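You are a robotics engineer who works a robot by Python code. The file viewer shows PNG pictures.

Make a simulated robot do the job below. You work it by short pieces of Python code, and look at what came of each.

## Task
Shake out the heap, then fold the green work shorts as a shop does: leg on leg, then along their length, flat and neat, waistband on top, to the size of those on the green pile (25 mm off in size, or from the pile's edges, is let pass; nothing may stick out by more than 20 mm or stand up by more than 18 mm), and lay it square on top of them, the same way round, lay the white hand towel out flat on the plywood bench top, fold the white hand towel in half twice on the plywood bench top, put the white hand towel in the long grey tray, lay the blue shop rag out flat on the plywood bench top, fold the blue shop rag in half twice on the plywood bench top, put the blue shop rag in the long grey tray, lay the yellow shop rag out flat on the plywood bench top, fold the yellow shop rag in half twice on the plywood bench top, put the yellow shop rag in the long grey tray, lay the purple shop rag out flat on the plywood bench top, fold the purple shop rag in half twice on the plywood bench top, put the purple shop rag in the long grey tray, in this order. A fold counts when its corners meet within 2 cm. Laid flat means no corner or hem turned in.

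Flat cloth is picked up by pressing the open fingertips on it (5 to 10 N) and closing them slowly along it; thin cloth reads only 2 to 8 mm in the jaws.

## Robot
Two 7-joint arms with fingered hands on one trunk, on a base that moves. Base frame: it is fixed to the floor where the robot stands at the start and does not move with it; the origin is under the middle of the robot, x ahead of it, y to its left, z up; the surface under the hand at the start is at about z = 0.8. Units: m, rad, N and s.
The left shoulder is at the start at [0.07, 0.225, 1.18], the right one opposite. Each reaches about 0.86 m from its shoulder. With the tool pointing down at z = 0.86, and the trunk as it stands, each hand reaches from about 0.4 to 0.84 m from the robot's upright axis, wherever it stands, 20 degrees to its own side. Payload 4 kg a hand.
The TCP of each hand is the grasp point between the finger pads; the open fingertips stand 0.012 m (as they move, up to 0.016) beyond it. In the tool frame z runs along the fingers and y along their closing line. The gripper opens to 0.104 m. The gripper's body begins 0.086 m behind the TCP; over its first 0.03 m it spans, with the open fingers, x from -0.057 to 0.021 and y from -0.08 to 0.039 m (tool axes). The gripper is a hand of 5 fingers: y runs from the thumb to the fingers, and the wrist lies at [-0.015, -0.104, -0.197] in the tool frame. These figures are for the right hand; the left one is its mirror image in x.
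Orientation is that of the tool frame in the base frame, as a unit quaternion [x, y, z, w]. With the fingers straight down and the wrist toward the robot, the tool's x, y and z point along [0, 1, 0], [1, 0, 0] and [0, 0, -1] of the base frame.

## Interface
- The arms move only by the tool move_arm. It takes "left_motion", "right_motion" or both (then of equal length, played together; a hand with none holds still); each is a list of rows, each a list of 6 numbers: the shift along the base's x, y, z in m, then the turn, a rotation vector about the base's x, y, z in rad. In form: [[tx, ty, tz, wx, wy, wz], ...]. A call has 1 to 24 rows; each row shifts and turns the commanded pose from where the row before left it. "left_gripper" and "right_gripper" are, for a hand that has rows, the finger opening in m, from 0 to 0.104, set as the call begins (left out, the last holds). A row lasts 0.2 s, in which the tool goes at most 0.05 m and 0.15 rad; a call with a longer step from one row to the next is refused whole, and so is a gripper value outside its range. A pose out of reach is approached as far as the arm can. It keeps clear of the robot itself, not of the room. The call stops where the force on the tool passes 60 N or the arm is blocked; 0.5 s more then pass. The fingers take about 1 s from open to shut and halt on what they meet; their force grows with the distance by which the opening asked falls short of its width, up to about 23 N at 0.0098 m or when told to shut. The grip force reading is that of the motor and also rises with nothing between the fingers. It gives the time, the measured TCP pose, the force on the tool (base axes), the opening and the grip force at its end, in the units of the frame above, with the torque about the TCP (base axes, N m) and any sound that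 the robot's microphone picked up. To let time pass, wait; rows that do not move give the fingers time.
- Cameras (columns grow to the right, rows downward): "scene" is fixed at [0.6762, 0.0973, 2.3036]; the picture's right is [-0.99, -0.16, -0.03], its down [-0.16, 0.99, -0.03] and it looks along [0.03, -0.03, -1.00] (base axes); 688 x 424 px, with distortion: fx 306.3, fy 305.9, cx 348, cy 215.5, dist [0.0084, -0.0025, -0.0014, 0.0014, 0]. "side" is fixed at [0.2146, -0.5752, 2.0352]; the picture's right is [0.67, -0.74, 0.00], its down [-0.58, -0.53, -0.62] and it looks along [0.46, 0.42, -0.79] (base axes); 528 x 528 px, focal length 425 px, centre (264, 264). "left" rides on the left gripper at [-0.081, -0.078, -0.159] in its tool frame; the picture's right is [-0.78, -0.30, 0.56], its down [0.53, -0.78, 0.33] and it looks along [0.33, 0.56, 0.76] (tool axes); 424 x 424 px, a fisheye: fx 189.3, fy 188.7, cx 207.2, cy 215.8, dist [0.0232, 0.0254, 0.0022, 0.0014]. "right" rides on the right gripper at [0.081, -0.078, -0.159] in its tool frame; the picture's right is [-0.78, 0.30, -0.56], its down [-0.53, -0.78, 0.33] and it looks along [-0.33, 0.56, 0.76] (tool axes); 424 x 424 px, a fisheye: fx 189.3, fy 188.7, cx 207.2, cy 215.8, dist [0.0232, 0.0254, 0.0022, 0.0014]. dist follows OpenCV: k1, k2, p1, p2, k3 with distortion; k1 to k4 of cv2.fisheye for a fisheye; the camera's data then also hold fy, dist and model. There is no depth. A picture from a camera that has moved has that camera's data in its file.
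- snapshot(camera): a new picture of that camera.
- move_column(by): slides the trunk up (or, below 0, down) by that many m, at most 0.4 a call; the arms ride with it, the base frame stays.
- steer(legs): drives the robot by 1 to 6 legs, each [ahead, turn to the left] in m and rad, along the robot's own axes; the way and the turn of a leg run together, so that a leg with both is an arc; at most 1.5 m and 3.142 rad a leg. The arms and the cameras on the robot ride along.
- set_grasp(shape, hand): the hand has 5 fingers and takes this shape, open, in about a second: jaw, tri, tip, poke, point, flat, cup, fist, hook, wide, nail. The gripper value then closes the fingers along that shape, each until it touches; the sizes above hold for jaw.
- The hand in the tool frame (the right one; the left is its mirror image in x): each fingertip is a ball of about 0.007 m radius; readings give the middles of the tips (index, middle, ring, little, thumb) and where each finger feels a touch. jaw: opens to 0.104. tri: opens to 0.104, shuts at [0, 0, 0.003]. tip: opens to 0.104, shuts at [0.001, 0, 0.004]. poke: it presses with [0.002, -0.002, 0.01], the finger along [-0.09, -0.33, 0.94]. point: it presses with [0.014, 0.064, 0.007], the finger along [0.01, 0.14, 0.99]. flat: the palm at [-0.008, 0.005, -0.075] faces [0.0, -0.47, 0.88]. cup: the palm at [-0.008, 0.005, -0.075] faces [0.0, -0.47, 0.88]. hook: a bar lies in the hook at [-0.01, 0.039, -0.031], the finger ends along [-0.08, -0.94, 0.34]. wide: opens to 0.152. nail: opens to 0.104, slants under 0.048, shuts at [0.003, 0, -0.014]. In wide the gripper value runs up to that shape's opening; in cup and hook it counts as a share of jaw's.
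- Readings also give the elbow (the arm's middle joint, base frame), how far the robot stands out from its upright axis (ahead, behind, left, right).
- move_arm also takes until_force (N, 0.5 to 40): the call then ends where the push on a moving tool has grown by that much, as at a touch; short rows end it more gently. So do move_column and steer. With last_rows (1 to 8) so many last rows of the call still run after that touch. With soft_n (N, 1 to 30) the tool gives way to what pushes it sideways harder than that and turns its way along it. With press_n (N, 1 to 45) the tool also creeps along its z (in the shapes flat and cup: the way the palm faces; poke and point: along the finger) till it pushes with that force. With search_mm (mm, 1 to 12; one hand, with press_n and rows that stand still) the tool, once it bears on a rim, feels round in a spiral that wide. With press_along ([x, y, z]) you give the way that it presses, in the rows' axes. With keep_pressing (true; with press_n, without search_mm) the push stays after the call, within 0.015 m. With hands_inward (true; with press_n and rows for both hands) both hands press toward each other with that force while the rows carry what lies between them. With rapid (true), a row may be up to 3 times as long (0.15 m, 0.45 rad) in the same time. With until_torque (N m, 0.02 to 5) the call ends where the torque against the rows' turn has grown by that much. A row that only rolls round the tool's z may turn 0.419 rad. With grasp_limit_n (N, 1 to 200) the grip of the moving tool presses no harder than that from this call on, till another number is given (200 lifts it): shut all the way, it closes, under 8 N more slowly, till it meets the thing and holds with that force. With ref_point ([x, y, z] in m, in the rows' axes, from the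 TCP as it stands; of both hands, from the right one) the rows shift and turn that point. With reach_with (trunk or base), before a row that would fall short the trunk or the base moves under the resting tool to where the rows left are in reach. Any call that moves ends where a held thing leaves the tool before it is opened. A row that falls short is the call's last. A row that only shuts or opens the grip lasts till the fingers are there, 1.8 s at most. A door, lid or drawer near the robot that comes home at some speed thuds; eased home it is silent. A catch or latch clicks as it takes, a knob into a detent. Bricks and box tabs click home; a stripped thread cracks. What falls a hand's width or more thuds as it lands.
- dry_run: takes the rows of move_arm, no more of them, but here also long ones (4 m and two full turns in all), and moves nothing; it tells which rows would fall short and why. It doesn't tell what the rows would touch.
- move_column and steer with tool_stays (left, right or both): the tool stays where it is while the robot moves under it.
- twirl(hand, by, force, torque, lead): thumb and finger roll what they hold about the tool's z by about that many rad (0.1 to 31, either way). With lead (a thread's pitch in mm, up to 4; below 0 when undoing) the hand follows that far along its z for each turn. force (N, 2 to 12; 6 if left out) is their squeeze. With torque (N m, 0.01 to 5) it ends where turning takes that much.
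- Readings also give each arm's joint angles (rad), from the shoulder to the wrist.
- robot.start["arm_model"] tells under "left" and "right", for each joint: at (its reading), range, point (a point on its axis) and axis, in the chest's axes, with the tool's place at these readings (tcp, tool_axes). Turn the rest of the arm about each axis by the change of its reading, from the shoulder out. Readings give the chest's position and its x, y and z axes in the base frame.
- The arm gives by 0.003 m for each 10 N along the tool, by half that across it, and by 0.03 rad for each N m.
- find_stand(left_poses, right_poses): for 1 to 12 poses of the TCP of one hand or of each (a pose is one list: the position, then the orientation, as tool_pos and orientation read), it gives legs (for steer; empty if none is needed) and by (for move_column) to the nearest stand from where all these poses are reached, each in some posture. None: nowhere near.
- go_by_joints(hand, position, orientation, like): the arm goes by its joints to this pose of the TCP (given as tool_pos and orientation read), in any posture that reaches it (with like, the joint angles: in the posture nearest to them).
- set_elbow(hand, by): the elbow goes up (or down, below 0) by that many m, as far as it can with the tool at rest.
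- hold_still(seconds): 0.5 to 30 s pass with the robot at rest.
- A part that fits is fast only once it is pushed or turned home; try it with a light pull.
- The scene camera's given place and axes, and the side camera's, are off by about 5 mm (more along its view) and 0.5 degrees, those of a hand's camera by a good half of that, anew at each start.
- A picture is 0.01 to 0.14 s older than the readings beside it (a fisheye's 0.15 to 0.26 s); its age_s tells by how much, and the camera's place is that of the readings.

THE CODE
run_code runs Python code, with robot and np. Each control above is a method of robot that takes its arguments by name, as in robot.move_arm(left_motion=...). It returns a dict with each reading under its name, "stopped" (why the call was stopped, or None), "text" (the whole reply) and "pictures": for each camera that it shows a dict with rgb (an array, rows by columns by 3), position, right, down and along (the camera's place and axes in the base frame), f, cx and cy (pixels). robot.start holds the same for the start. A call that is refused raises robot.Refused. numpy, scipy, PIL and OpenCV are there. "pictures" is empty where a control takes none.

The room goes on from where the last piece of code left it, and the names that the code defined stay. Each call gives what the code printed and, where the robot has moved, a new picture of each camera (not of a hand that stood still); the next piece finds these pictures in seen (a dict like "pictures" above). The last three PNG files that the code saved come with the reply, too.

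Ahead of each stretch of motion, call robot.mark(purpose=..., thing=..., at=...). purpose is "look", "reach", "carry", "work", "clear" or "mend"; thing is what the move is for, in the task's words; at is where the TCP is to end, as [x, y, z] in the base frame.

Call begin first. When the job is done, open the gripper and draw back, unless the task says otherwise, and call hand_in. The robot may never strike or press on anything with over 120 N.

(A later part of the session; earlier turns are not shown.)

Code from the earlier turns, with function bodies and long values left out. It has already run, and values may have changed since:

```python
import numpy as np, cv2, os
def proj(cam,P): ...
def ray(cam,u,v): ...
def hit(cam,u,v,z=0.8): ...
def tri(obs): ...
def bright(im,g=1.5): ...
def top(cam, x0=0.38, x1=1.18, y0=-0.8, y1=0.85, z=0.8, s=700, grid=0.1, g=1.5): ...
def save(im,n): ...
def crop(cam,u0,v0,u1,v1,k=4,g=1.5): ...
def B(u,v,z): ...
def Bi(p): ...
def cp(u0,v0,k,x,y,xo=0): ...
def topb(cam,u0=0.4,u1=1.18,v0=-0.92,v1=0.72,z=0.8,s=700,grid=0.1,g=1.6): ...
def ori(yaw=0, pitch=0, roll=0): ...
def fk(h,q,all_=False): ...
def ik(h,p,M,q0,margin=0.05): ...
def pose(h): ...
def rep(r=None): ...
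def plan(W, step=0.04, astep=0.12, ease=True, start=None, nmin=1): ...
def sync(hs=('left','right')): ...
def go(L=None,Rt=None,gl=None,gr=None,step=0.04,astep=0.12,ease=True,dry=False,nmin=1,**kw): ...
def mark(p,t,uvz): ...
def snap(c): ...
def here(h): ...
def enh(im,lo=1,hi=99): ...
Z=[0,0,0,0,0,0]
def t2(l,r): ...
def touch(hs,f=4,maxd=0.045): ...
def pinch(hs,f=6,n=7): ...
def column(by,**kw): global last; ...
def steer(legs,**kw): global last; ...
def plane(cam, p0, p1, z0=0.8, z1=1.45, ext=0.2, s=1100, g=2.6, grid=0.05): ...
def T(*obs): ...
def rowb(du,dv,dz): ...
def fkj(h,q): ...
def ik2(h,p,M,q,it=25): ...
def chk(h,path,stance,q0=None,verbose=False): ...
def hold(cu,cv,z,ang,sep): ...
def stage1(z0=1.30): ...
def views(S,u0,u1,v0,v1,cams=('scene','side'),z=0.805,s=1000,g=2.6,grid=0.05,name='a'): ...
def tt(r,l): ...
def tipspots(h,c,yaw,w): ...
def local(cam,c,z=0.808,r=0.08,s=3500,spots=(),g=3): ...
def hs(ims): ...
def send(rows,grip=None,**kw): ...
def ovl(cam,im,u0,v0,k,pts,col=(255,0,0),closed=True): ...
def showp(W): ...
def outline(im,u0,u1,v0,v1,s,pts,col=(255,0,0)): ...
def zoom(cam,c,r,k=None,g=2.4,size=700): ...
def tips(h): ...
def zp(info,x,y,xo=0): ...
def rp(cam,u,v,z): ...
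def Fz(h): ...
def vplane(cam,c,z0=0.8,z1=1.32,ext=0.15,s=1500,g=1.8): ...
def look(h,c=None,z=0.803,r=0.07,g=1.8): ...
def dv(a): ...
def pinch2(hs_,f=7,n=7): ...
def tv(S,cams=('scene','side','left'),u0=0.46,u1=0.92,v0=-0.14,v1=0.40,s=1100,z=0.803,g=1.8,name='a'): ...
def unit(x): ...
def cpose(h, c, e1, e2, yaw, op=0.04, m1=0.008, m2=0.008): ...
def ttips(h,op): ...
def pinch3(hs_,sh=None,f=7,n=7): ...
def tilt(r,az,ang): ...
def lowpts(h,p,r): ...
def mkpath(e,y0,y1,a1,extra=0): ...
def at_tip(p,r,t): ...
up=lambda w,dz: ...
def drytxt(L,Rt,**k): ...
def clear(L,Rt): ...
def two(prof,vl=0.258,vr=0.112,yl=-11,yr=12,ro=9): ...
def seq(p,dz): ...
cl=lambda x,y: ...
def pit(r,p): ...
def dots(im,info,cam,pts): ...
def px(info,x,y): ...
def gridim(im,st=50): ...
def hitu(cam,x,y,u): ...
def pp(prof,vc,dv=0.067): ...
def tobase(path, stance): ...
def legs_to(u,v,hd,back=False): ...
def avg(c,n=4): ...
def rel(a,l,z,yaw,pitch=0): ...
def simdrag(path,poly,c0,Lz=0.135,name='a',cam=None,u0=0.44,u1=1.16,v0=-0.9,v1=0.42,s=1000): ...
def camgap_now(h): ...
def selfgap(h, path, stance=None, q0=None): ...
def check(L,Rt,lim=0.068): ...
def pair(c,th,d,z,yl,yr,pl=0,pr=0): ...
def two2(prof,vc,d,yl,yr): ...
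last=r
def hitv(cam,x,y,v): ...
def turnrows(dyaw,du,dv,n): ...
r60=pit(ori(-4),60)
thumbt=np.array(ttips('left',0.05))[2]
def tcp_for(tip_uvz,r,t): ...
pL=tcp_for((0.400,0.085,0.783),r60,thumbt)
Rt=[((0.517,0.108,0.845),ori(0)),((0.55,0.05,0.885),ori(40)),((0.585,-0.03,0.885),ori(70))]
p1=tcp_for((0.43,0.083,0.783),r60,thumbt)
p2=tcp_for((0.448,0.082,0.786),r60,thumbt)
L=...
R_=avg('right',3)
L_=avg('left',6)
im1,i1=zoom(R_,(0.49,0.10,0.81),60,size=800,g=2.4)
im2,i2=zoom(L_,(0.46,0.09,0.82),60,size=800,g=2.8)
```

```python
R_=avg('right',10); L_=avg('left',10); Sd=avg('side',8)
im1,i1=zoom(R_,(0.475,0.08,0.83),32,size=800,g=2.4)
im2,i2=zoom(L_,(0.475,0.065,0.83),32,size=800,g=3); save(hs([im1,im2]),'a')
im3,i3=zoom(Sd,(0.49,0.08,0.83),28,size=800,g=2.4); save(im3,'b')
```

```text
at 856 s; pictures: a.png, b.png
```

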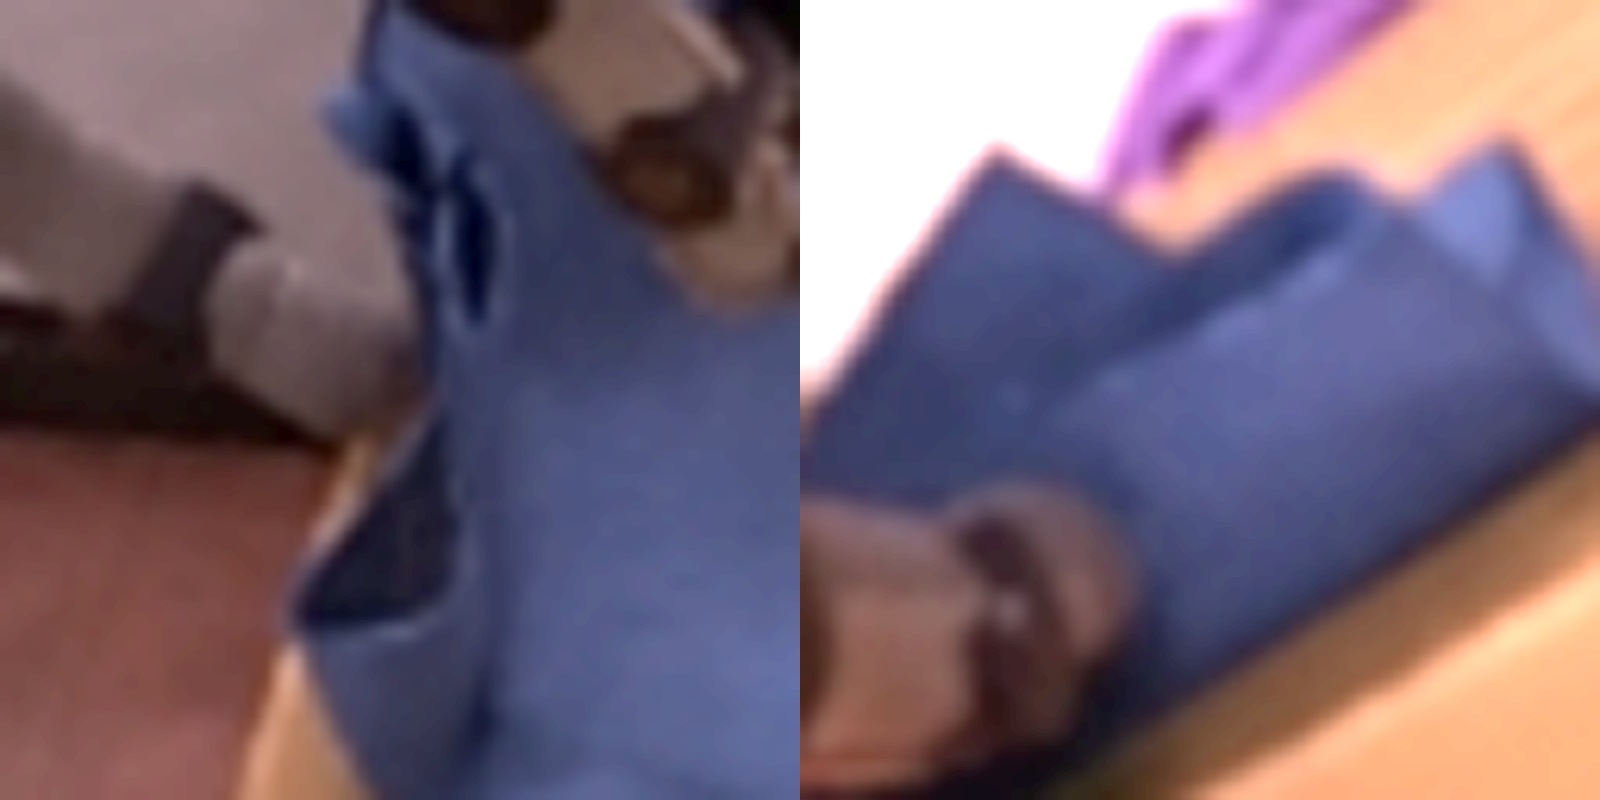

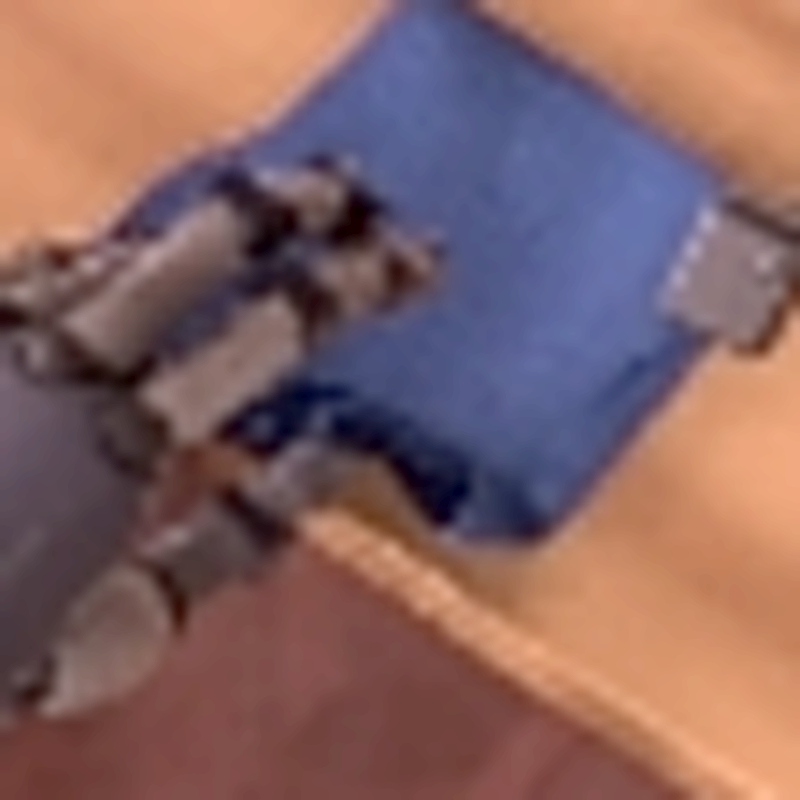

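```python
print('top loop',T((R_,)+tuple(px(i1,480,345)),(L_,)+tuple(px(i2,198,145))))
print('bottom loop a',T((R_,)+tuple(px(i1,290,615)),(L_,)+tuple(px(i2,585,210))))
print('bottom loop b',T((R_,)+tuple(px(i1,450,595)),(L_,)+tuple(px(i2,530,170))))
print('bottom edge near thumb',T((R_,)+tuple(px(i1,435,410)),(L_,)+tuple(px(i2,290,385))))
for p in ((290,385),(215,400),(100,280),(20,400)):
    print(p,np.round(hitu(L_,*px(i2,*p),0.474),4))
```

```text
top loop (array([0.4801, 0.0687, 0.8567]), array([0.0006, 0.0006]))
bottom loop a (array([0.4706, 0.0451, 0.8367]), array([0.0019, 0.0019]))
bottom loop b (array([0.485 , 0.05  , 0.8401]), array([0.0021, 0.0021]))
bottom edge near thumb (array([0.4778, 0.0739, 0.8368]), array([0.0011, 0.0011]))
(290, 385) [0.474  0.0716 0.8366]
(215, 400) [0.474  0.0775 0.8389]
(100, 280) [0.474  0.0795 0.8521]
(20, 400) [0.474  0.0915 0.8476]
at 856 s; pictures: none, as the robot has not moved
```

```python
r52=pit(ori(-4),52); r45=pit(ori(-4),45)
L=[(tcp_for(q,r,thumbt),r) for q,r in (((0.462,0.081,0.831),r52),((0.457,0.079,0.839),r45))]
if check(L,None): go(L,None,step=0.006,astep=0.06)
rep(); print(tips('left')[[0,1,4]])
R_=avg('right',6); L_=avg('left',6)
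im1,i1=zoom(R_,(0.475,0.08,0.83),40,size=800,g=2.4)
im2,i2=zoom(L_,(0.475,0.07,0.83),45,size=800,g=2.8); save(hs([im1,im2]),'a')
```

```text
every row is in reach | left cam/forearm [0.107, 0.107] | hands 0.113
t 857.2 stopped None base [0.0423, 0.0795, 0.144] chest z 1.2269
  left uvz [0.4789 0.0765 0.8639] yaw -6 z [ 0.71 -0.   -0.7 ] F [-0.1, 0.5, -0.1] w 0.0488 g 0.0 q [ 0.36  0.41 -1.48  1.98 -1.03 -1.46  1.47] el [0.24 0.41 0.94]
  right uvz [ 0.5837 -0.0307  0.8843] yaw 70 z [ 0. -0. -1.] F [-0.1, 1.2, 0.1] w 0.0553 g 0.0 q [ 0.99  0.7  -1.19  1.64  1.4  -0.98 -0.46] el [ 0.34 -0.35  1.09]
[[0.50397484 0.06525543 0.88353948]
 [0.50415888 0.08306807 0.88398222]
 [0.45809241 0.07882534 0.83748147]]
at 857 s; pictures: scene, left, side, a.png
```

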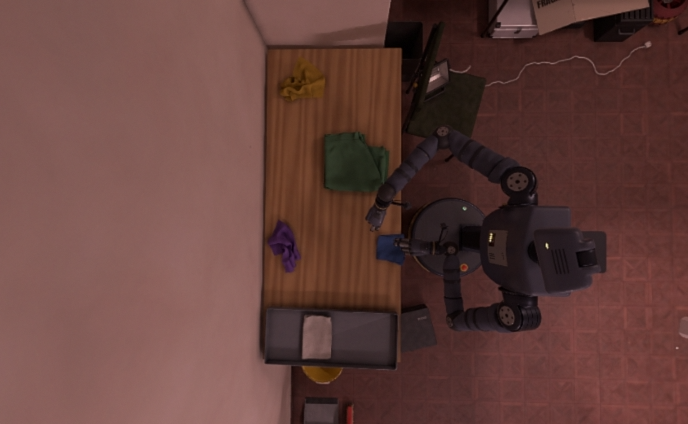

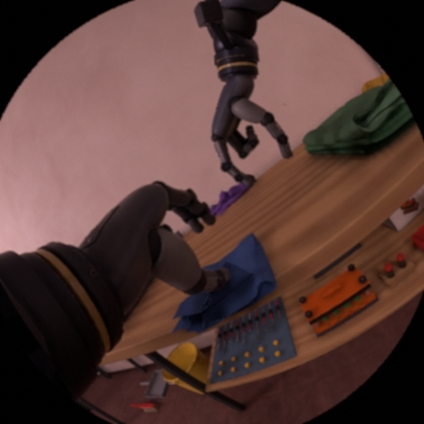

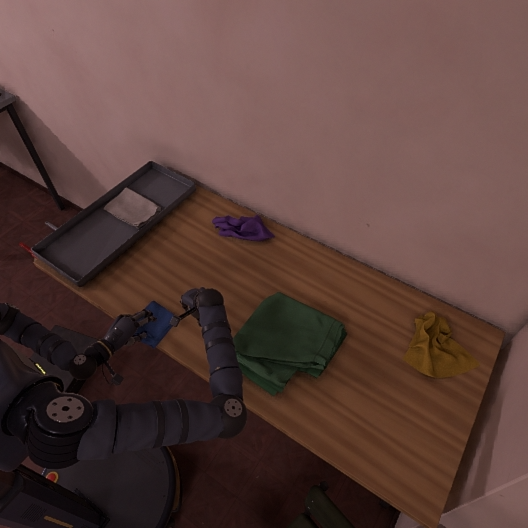

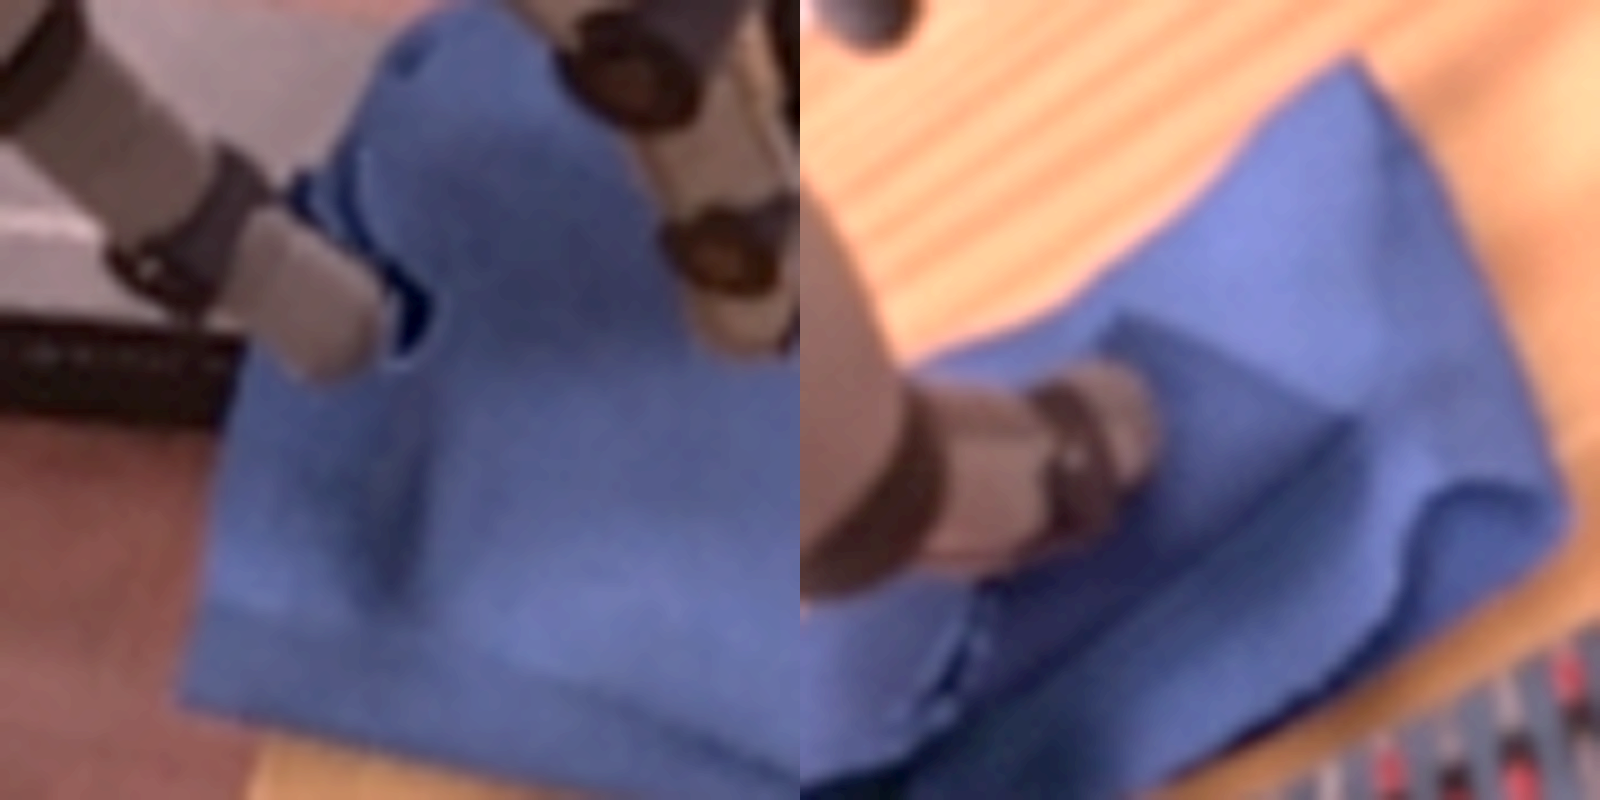

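```python
rep()
print('top loop',T((R_,)+tuple(px(i1,400,368)),(L_,)+tuple(px(i2,320,315))))
print('hinge',T((R_,)+tuple(px(i1,420,620)),(L_,)+tuple(px(i2,555,420))))
print('bottom loop',T((R_,)+tuple(px(i1,180,705)),(L_,)+tuple(px(i2,770,520))))
print(tips('left')[[0,1,4]])
im2,i2b=zoom(L_,(0.475,0.11,0.83),75,size=1000,g=2.8); save(im2,'a')
```

```text
t 857.2 stopped None base [0.0423, 0.0795, 0.144] chest z 1.2269
  left uvz [0.4789 0.0765 0.8639] yaw -6 z [ 0.71 -0.   -0.7 ] F [-0.1, 0.5, -0.1] w 0.0488 g 0.0 q [ 0.36  0.41 -1.48  1.98 -1.03 -1.46  1.47] el [0.24 0.41 0.94]
  right uvz [ 0.5837 -0.0307  0.8843] yaw 70 z [ 0. -0. -1.] F [-0.1, 1.2, 0.1] w 0.0553 g 0.0 q [ 0.99  0.7  -1.19  1.64  1.4  -0.98 -0.46] el [ 0.34 -0.35  1.09]
top loop (array([0.4729, 0.0707, 0.8468]), array([0.0013, 0.0013]))
hinge (array([0.4851, 0.0604, 0.8109]), array([0., 0.]))
bottom loop (array([0.4568, 0.0411, 0.8024]), array([0.0014, 0.0014]))
[[0.50397484 0.06525543 0.88353948]
 [0.50415888 0.08306807 0.88398222]
 [0.45809241 0.07882534 0.83748147]]
at 857 s; pictures: a.png
```

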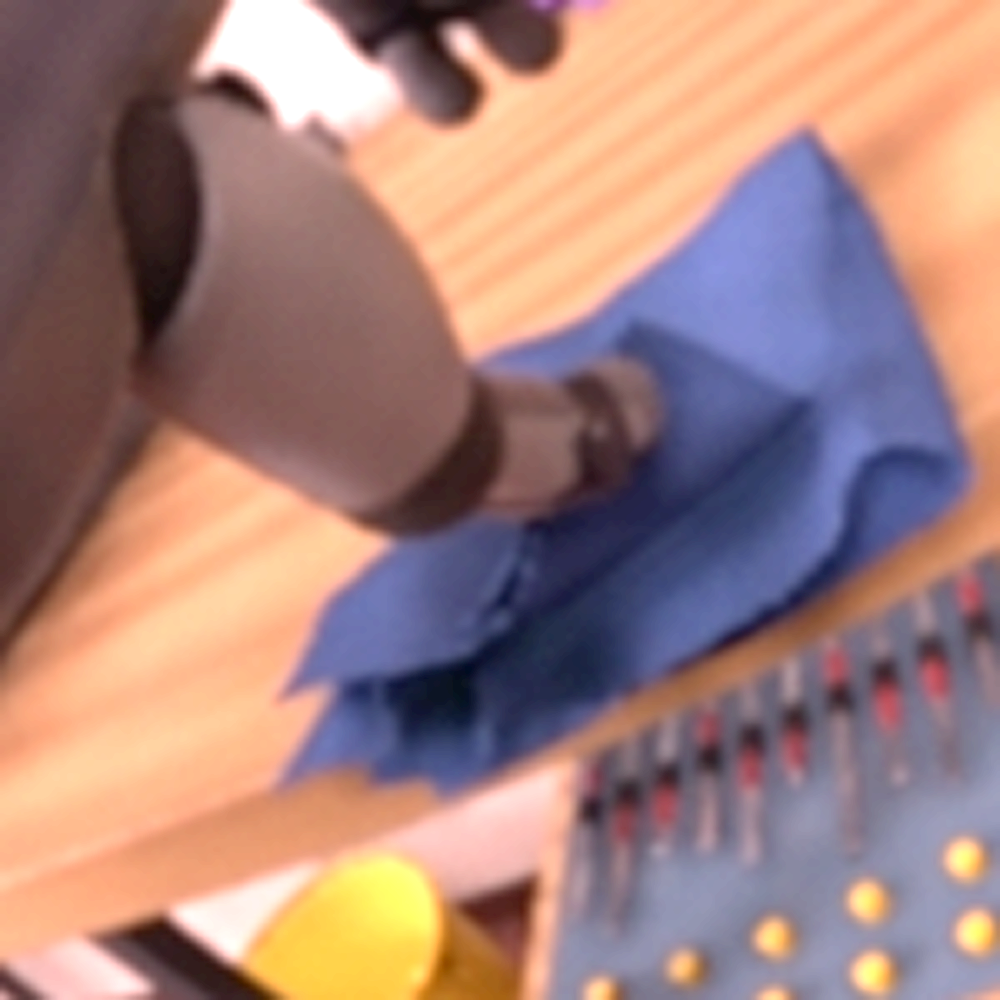

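```python
for nm,q,z in (('c1',(440,798),0.801),('c2',(370,775),0.803),('c3',(285,785),0.803),('c4',(285,695),0.82)):
    print(nm,np.round(Bi(hit(L_,*px(i2b,*q),z)),4), np.round(hitu(L_,*px(i2b,*q),0.46),4))
r35=pit(ori(-4),35); r25=pit(ori(-4),25)
L=[((0.479,0.084,0.848),r35),((0.479,0.089,0.831),r25)]
if check(L,None):
    go(L[:1],None,gl=0.04,step=0.01,astep=0.08)
    go(L[1:],None,gl=0.028,step=0.008,astep=0.08)
rep(); print(tips('left')[[0,1,4]])
R_=avg('right',4); L_=avg('left',4)
im1,i1=zoom(R_,(0.475,0.08,0.83),40,size=800,g=2.4)
im2,i2=zoom(L_,(0.475,0.08,0.83),50,size=800,g=2.8); save(hs([im1,im2]),'a')
```

```text
c1 [0.4441 0.1427 0.801 ] [0.46   0.159  0.7876]
c2 [0.4552 0.1612 0.803 ] [0.46   0.1664 0.7993]
c3 [0.4625 0.1876 0.803 ] [0.46   0.1846 0.8048]
c4 [0.4662 0.1714 0.82  ] [0.46   0.1648 0.8238]
every row is in reach | left cam/forearm [0.107, 0.107] | hands 0.111
t 859.5 stopped None base [0.0423, 0.0795, 0.144] chest z 1.2269
  left uvz [0.4785 0.0868 0.8322] yaw -5 z [ 0.43  0.   -0.9 ] F [0.2, 0.2, 0.1] w 0.0283 g 0.0 q [ 0.39  0.43 -1.35  2.05 -0.58 -1.45  1.32] el [0.24 0.41 0.95]
  right uvz [ 0.5837 -0.0307  0.8844] yaw 70 z [ 0. -0. -1.] F [-0.5, 0.8, -0.4] w 0.0553 g 0.0 q [ 0.99  0.7  -1.19  1.64  1.4  -0.98 -0.46] el [ 0.34 -0.35  1.09]
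[[0.49866141 0.07643525 0.83758646]
 [0.50027304 0.09395127 0.83836219]
 [0.46047542 0.08865471 0.81981641]]
at 860 s; pictures: scene, left, side, a.png
```

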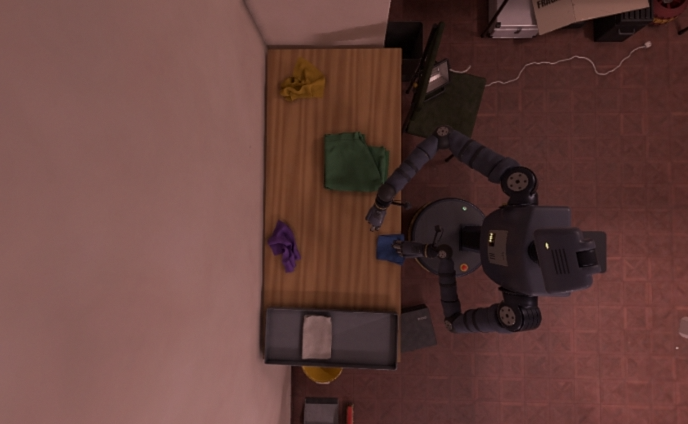

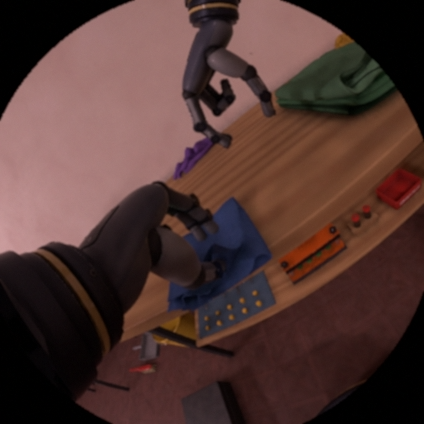

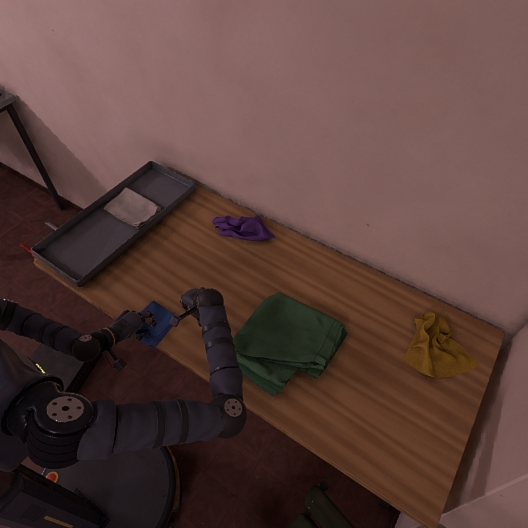

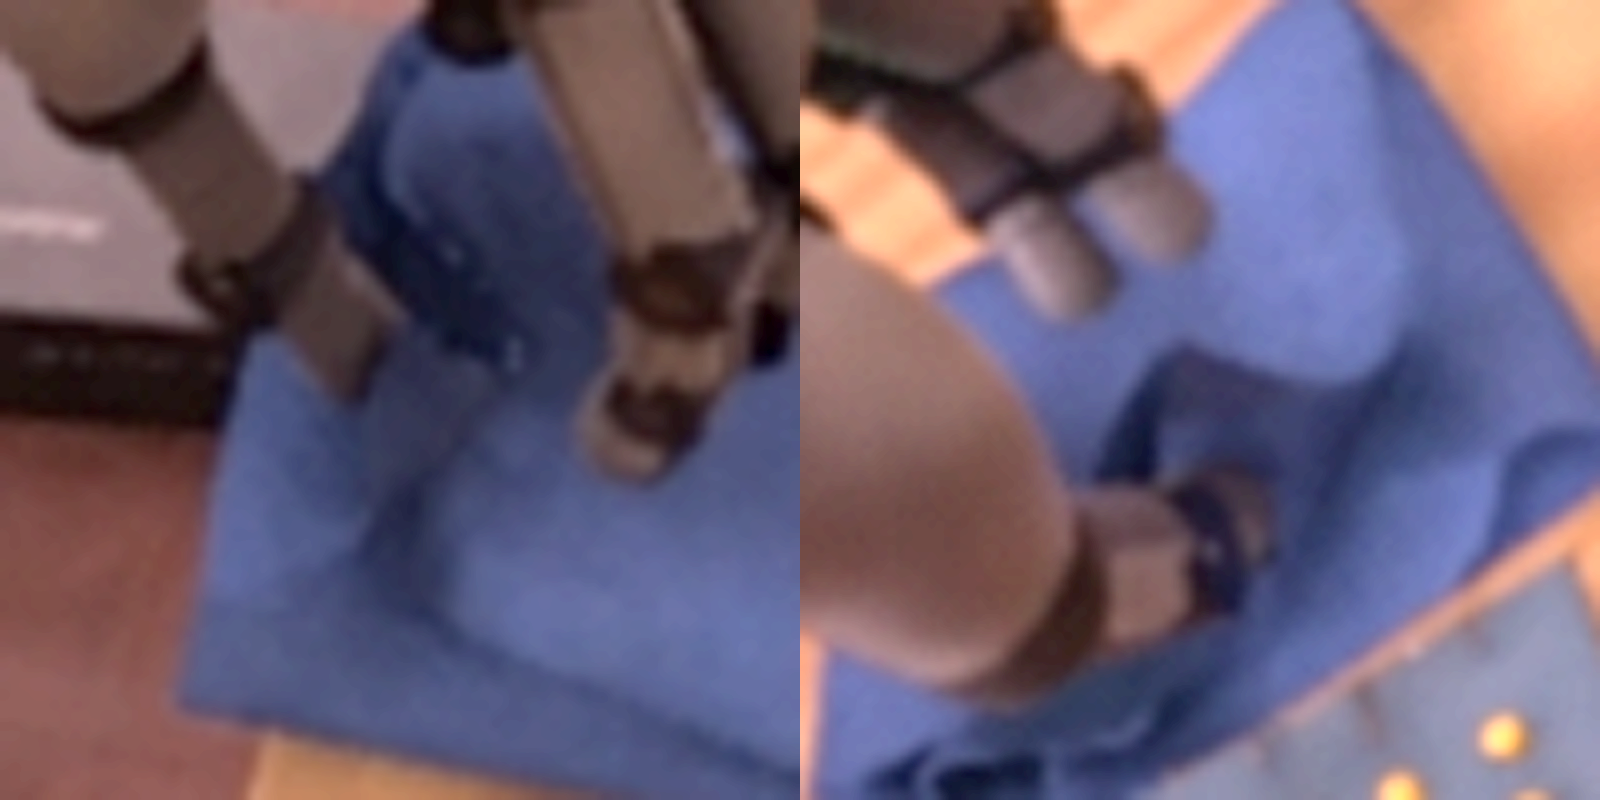

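```python
R_=avg('right',10); L_=avg('left',10)
im1,i1=zoom(R_,(0.472,0.08,0.825),24,size=800,g=2.8)
im2,i2=zoom(L_,(0.472,0.08,0.825),30,size=800,g=3.2); save(hs([im1,im2]),'a')
for q in ((0.475,0.075,0.84),(0.475,0.075,0.83),(0.475,0.075,0.82),(0.475,0.09,0.83),(0.465,0.075,0.83)):
    print(q,[np.round((np.array(proj(c_,B(*q))).ravel()-np.array(ii[:2])+0.5)*ii[2]) for c_,ii in ((R_,i1),(L_,i2))])
```

```text
(0.475, 0.075, 0.84) [array([454., 366.]), array([332., 237.])]
(0.475, 0.075, 0.83) [array([432., 440.]), array([418., 311.])]
(0.475, 0.075, 0.82) [array([412., 509.]), array([500., 380.])]
(0.475, 0.09, 0.83) [array([483., 296.]), array([264., 416.])]
(0.465, 0.075, 0.83) [array([312., 402.]), array([438., 404.])]
at 860 s; pictures: a.png
```

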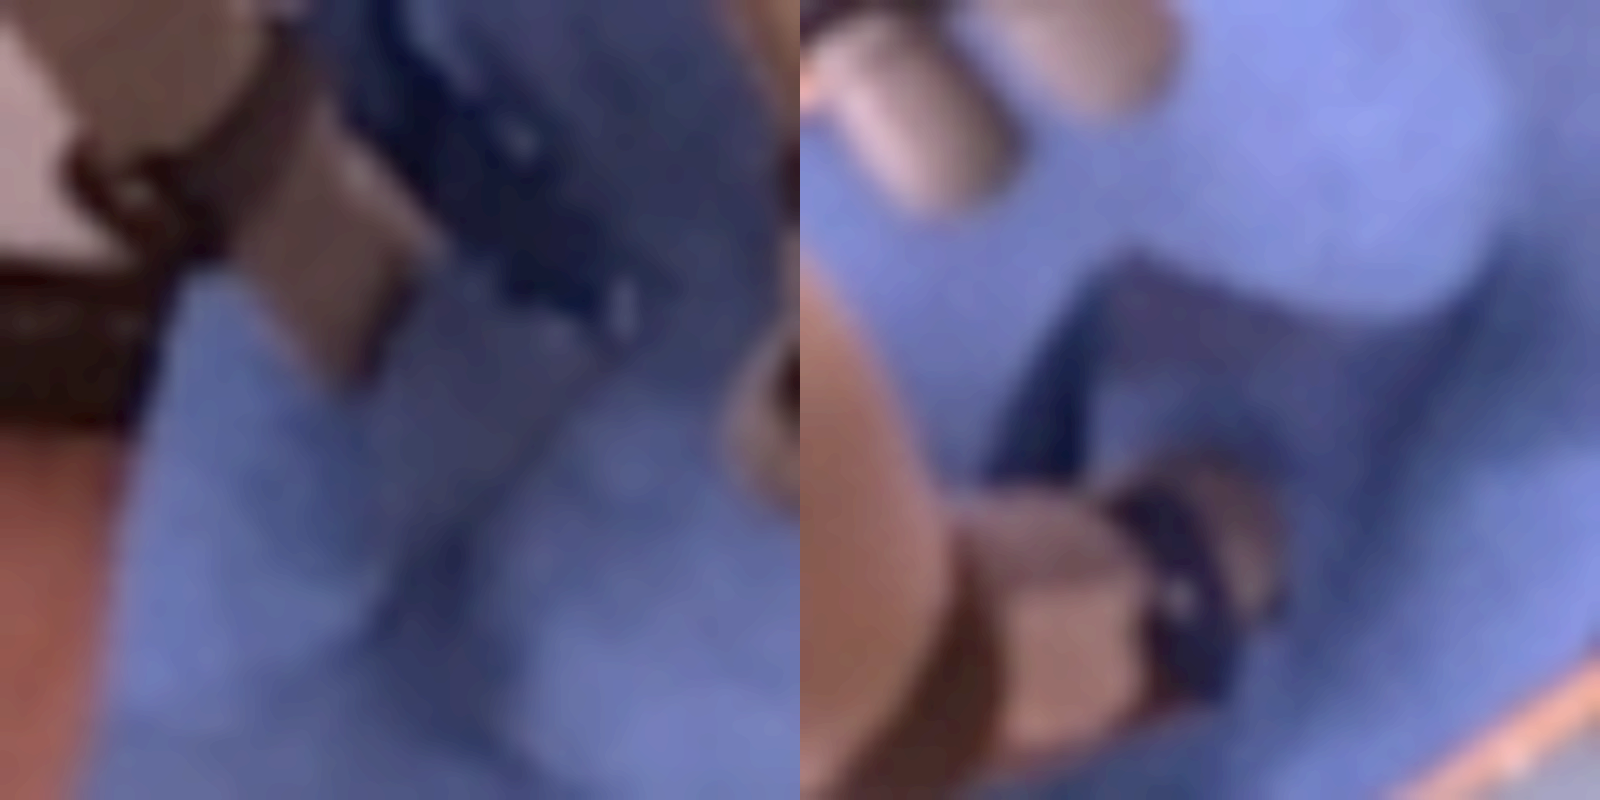

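```python
go([((0.480,0.089,0.828),r25)],None,gl=0.0,nmin=4)
L=[((0.486,0.086,0.848),r25),((0.505,0.082,0.875),r25)]
if check(L,None): go(L,None,step=0.012)
rep()
R_=avg('right',4); L_=avg('left',4); Sd=avg('side',4)
im1,i1=zoom(R_,(0.51,0.10,0.83),65,size=800,g=2.4)
im2,i2=zoom(L_,(0.50,0.10,0.83),75,size=800,g=2.8); save(hs([im1,im2]),'a')
```

```text
every row is in reach | left cam/forearm [0.107, 0.107] | hands 0.080
STOP stopped in row 1 (left hand): the force on the tool passed its limit at 113 N (the readings are from after the stop); the commanded pose is now the measured one
t 862.0 stopped stopped in row 1 (left hand): the force on the tool passed its limit at 113 N (the readings are from after the stop); the commanded pose is now the measured one base [0.0423, 0.0795, 0.144] chest z 1.2269
  left uvz [0.4819 0.0907 0.8277] yaw -5 z [ 0.43  0.   -0.9 ] F [0.6, 0.0, -0.2] w 0.0 g 23.1 q [ 0.39  0.44 -1.35  2.04 -0.59 -1.44  1.34] el [0.24 0.42 0.95]
  right uvz [ 0.5834 -0.0308  0.8844] yaw 70 z [ 0.  0. -1.] F [-0.3, 0.0, 0.5] w 0.0553 g 0.1 q [ 0.99  0.7  -1.19  1.64  1.4  -0.98 -0.46] el [ 0.34 -0.35  1.09]
at 862 s; hardest force stop 113 N; pictures: scene, left, side, a.png
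```

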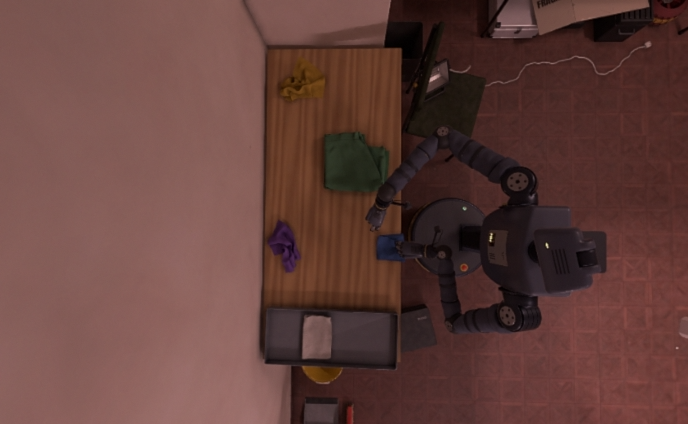

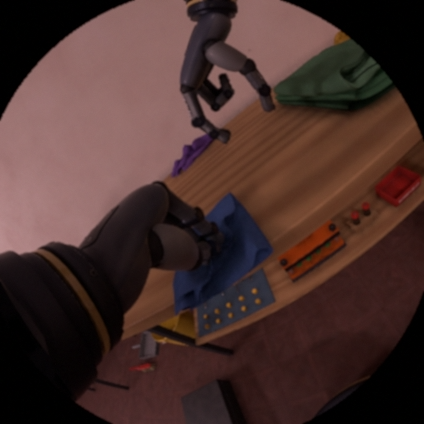

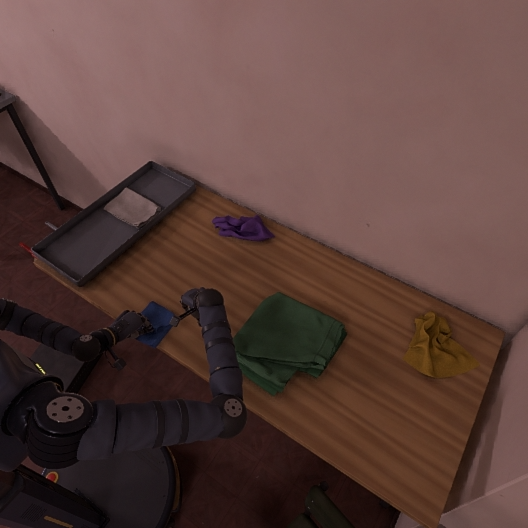

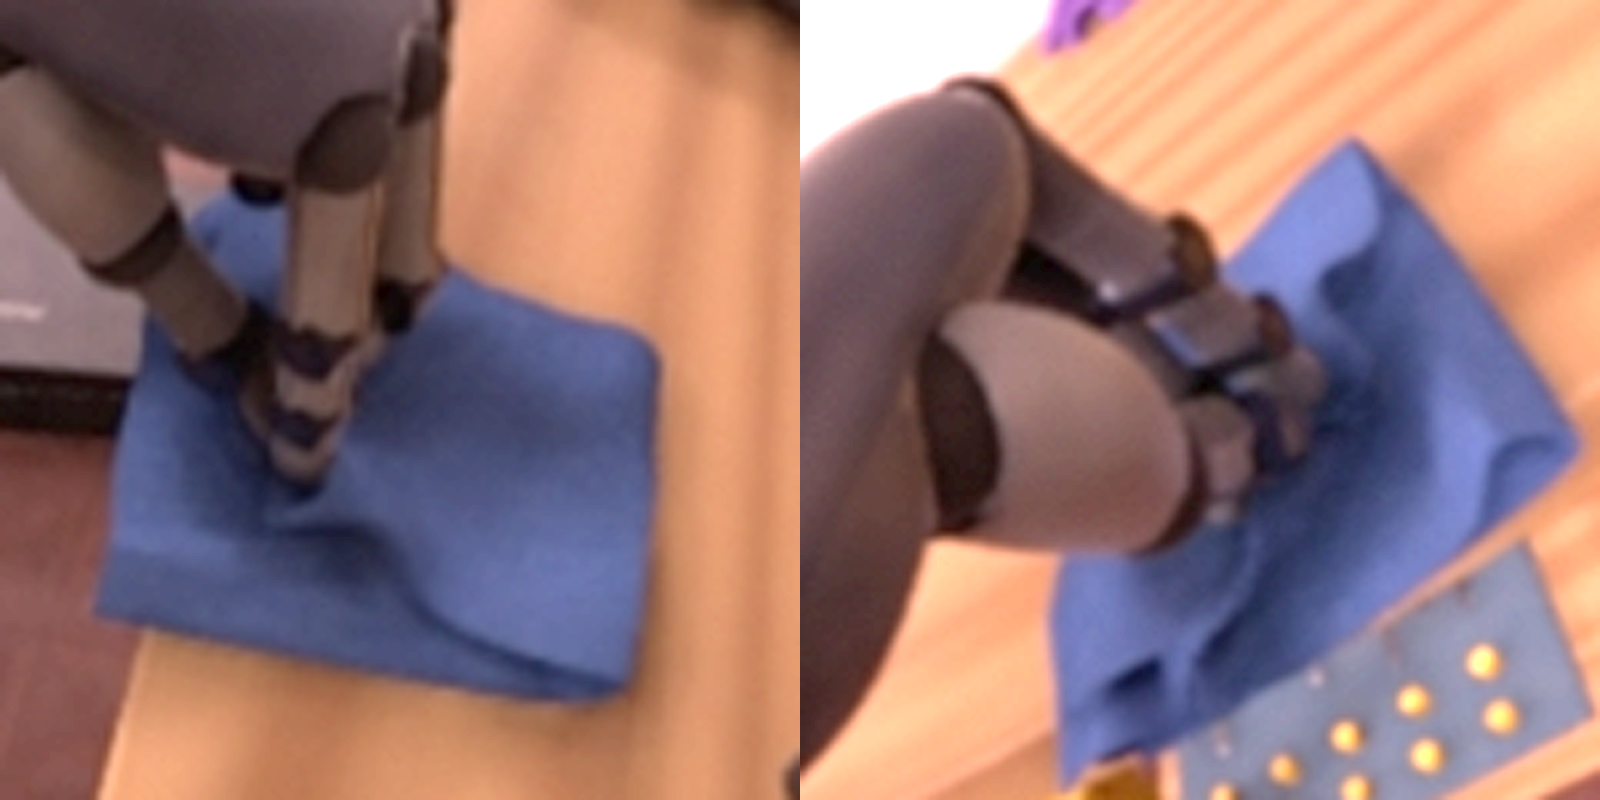

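```python
print(last['text'])
print([k for k in last.keys()])
print(tips('left'))
R_=avg('right',8); L_=avg('left',8)
im1,i1=zoom(R_,(0.48,0.09,0.825),30,size=800,g=2.8)
im2,i2=zoom(L_,(0.48,0.09,0.825),35,size=800,g=3.2); save(hs([im1,im2]),'a')
Sd=avg('side',4); im3,i3=zoom(Sd,(0.40,0.09,0.92),90,size=900,g=2.4); save(im3,'b')
```

```text
t: 862.0
left_tool_pos: [0.4629, 0.1617, 0.8277]
left_orientation: [0.663, 0.716, 0.172, 0.136]
left_contact_force: [0.6, 0.0, -0.2]
left_ft_torque: [-0.06, -0.01, -0.04]
left_width: 0.0
left_finger_force: 23.1
left_shape: tri
left_fingertips: [[-0.0106, 0.0058, 0.0054], [0.0102, -0.0074, 0.0008], [0.0252, -0.0065, -0.0638], [0.0361, -0.007, -0.0679], [-0.002, -0.0033, 0.003]]
left_joint angles: [0.386, 0.436, -1.346, 2.037, -0.586, -1.436, 1.335]
left_elbow: [0.1769, 0.4511, 0.9453]
right_tool_pos: [0.5815, 0.0567, 0.8844]
right_orientation: [0.1, 0.995, 0.001, 0.002]
right_contact_force: [-0.3, 0.0, 0.5]
right_ft_torque: [0.0, -0.04, 0.05]
right_width: 0.0553
right_finger_force: 0.1
right_shape: tri
right_fingertips: [[0.0086, 0.0354, 0.0042], [-0.0093, 0.0345, 0.0045], [-0.0247, -0.0075, -0.0552], [-0.035, -0.0084, -0.061], [0.0001, -0.0363, 0.0025]]
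right_joint angles: [0.986, 0.705, -1.194, 1.642, 1.403, -0.977, -0.457]
right_elbow: [0.3918, -0.2997, 1.0883]
left joints allow a turn about the tool's z of: [2.094, -1.396]
trunk travel left (down, up): [-0.723, 0.217]
robot x, y, heading: [0.0423, 0.0795, 0.144]
stands out: [0.599, 0.27, 0.412, 0.502]
chest position: [0.0407, 0.0791, 1.2269]
chest axes: [[0.9898, 0.1426, 0.0], [-0.1426, 0.9898, 0.0002], [0.0, -0.0002, 1.0]]
stops so far: 6, the hardest at 118 N
stopped in row 1 (left hand): the force on the tool passed its limit at 113 N (the readings are from after the stop); the commanded pose is now the measured one
['stopped', 'text', 't', 'left_tool_pos', 'left_orientation', 'left_contact_force', 'left_ft_torque', 'left_width', 'left_finger_force', 'left_shape', 'left_fingertips', 'left_joint angles', 'left_elbow', 'right_tool_pos', 'right_orientation', 'right_contact_force', 'right_ft_torque', 'right_width', 'right_finger_force', 'right_shape', 'right_fingertips', 'right_joint angles', 'right_elbow', "left joints allow a turn about the tool's z of", 'trunk travel left (down, up)', 'robot x, y, heading', 'stands out', 'chest position', 'chest axes', 'stops so far', 'stopped in row 1 (left hand)', 'pictures']
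[[0.48870946 0.07972247 0.82493978]
 [0.47620685 0.10142771 0.82416049]
 [0.45036637 0.11618901 0.88343396]
 [0.44887689 0.12708787 0.88728964]
 [0.48004354 0.08896367 0.82351429]]
at 862 s; pictures: a.png, b.png
```

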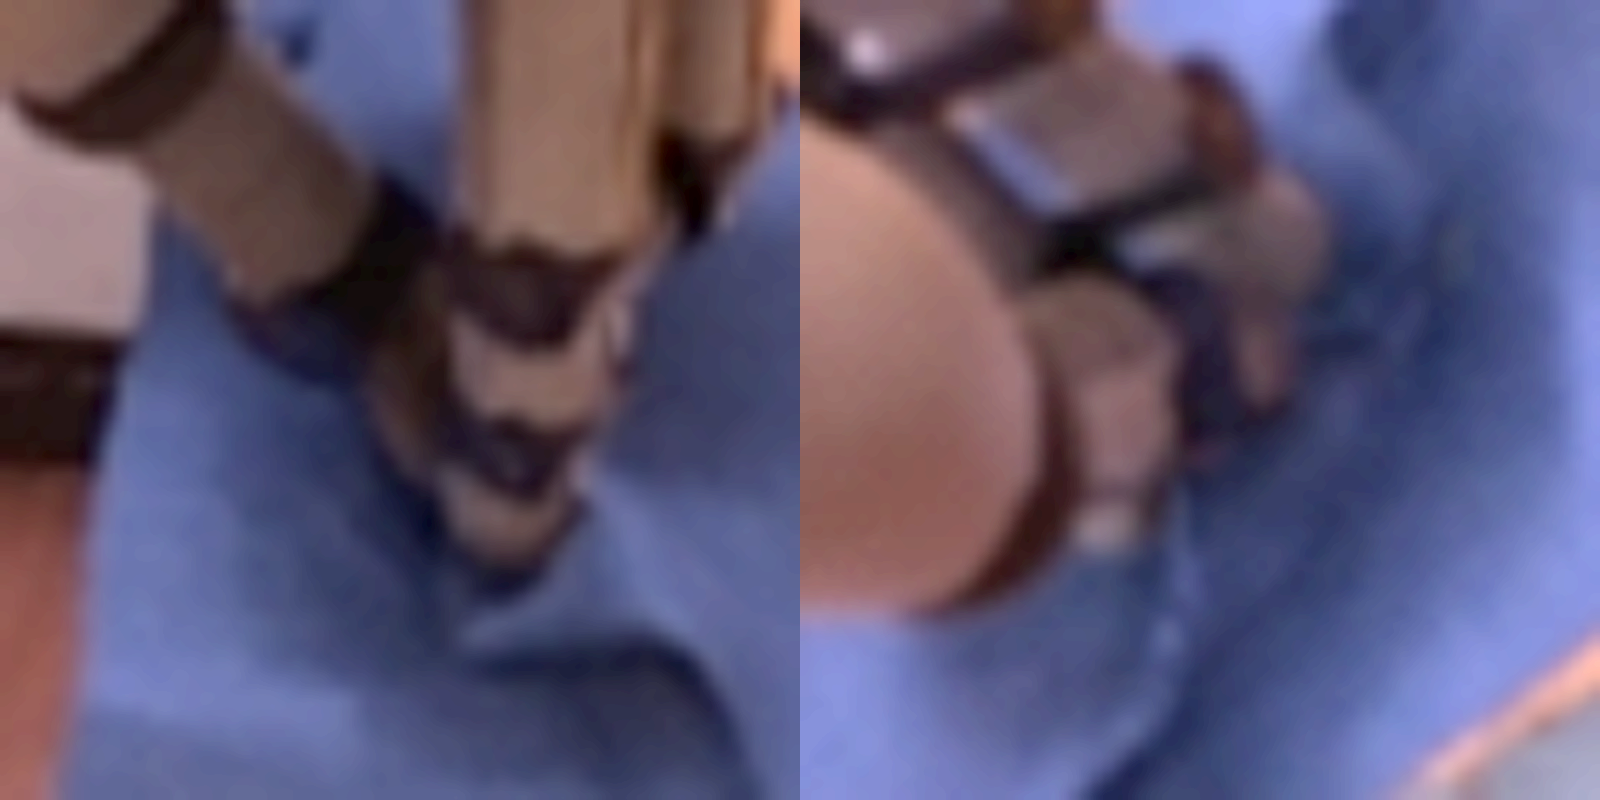

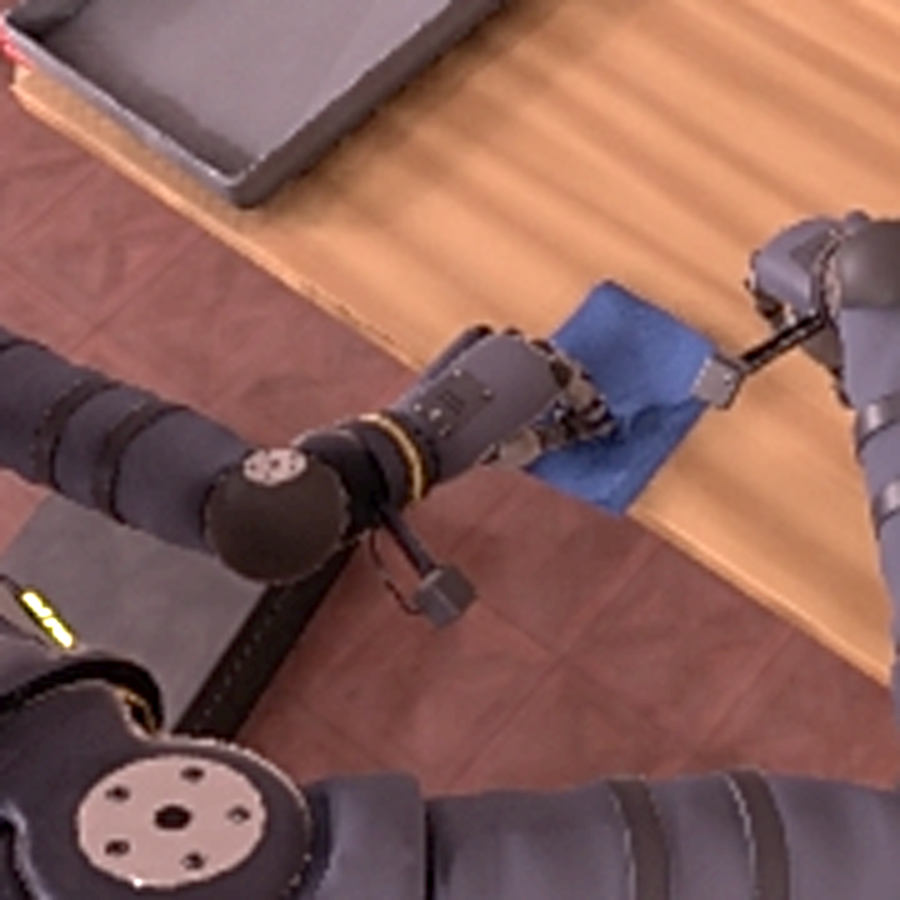

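```python
mark('mend','blue shop rag',(0.486,0.088,0.852))
send({'left':[Z,Z,rowb(0.001,0,0.004),rowb(0.001,0,0.006),rowb(0.001,0,0.007),rowb(0.001,0,0.007)]},grasp_limit_n=8)
rep(); print(last['left_fingertips'])
R_=avg('right',4); L_=avg('left',4)
im1,i1=zoom(R_,(0.50,0.10,0.825),55,size=800,g=2.4)
im2,i2=zoom(L_,(0.49,0.10,0.82),70,size=800,g=2.8); save(hs([im1,im2]),'a')
```

```text
t 864.1 stopped None base [0.0423, 0.0795, 0.144] chest z 1.2269
  left uvz [0.4844 0.091  0.8519] yaw -5 z [ 0.43  0.   -0.9 ] F [0.3, -0.5, -0.1] w 0.0 g 7.9 q [ 0.4   0.43 -1.32  2.09 -0.55 -1.48  1.28] el [0.25 0.42 0.94]
  right uvz [ 0.5836 -0.0308  0.8844] yaw 70 z [ 0. -0. -1.] F [0.6, -1.1, 0.1] w 0.0553 g 0.1 q [ 0.99  0.7  -1.19  1.64  1.4  -0.98 -0.46] el [ 0.34 -0.35  1.09]
[[-0.0099, 0.0062, 0.005], [0.01, -0.0106, -0.0026], [0.0248, -0.0049, -0.0648], [0.0374, -0.0056, -0.071], [-0.0014, 0.0005, 0.0019]]
at 864 s; pictures: scene, left, side, a.png
```

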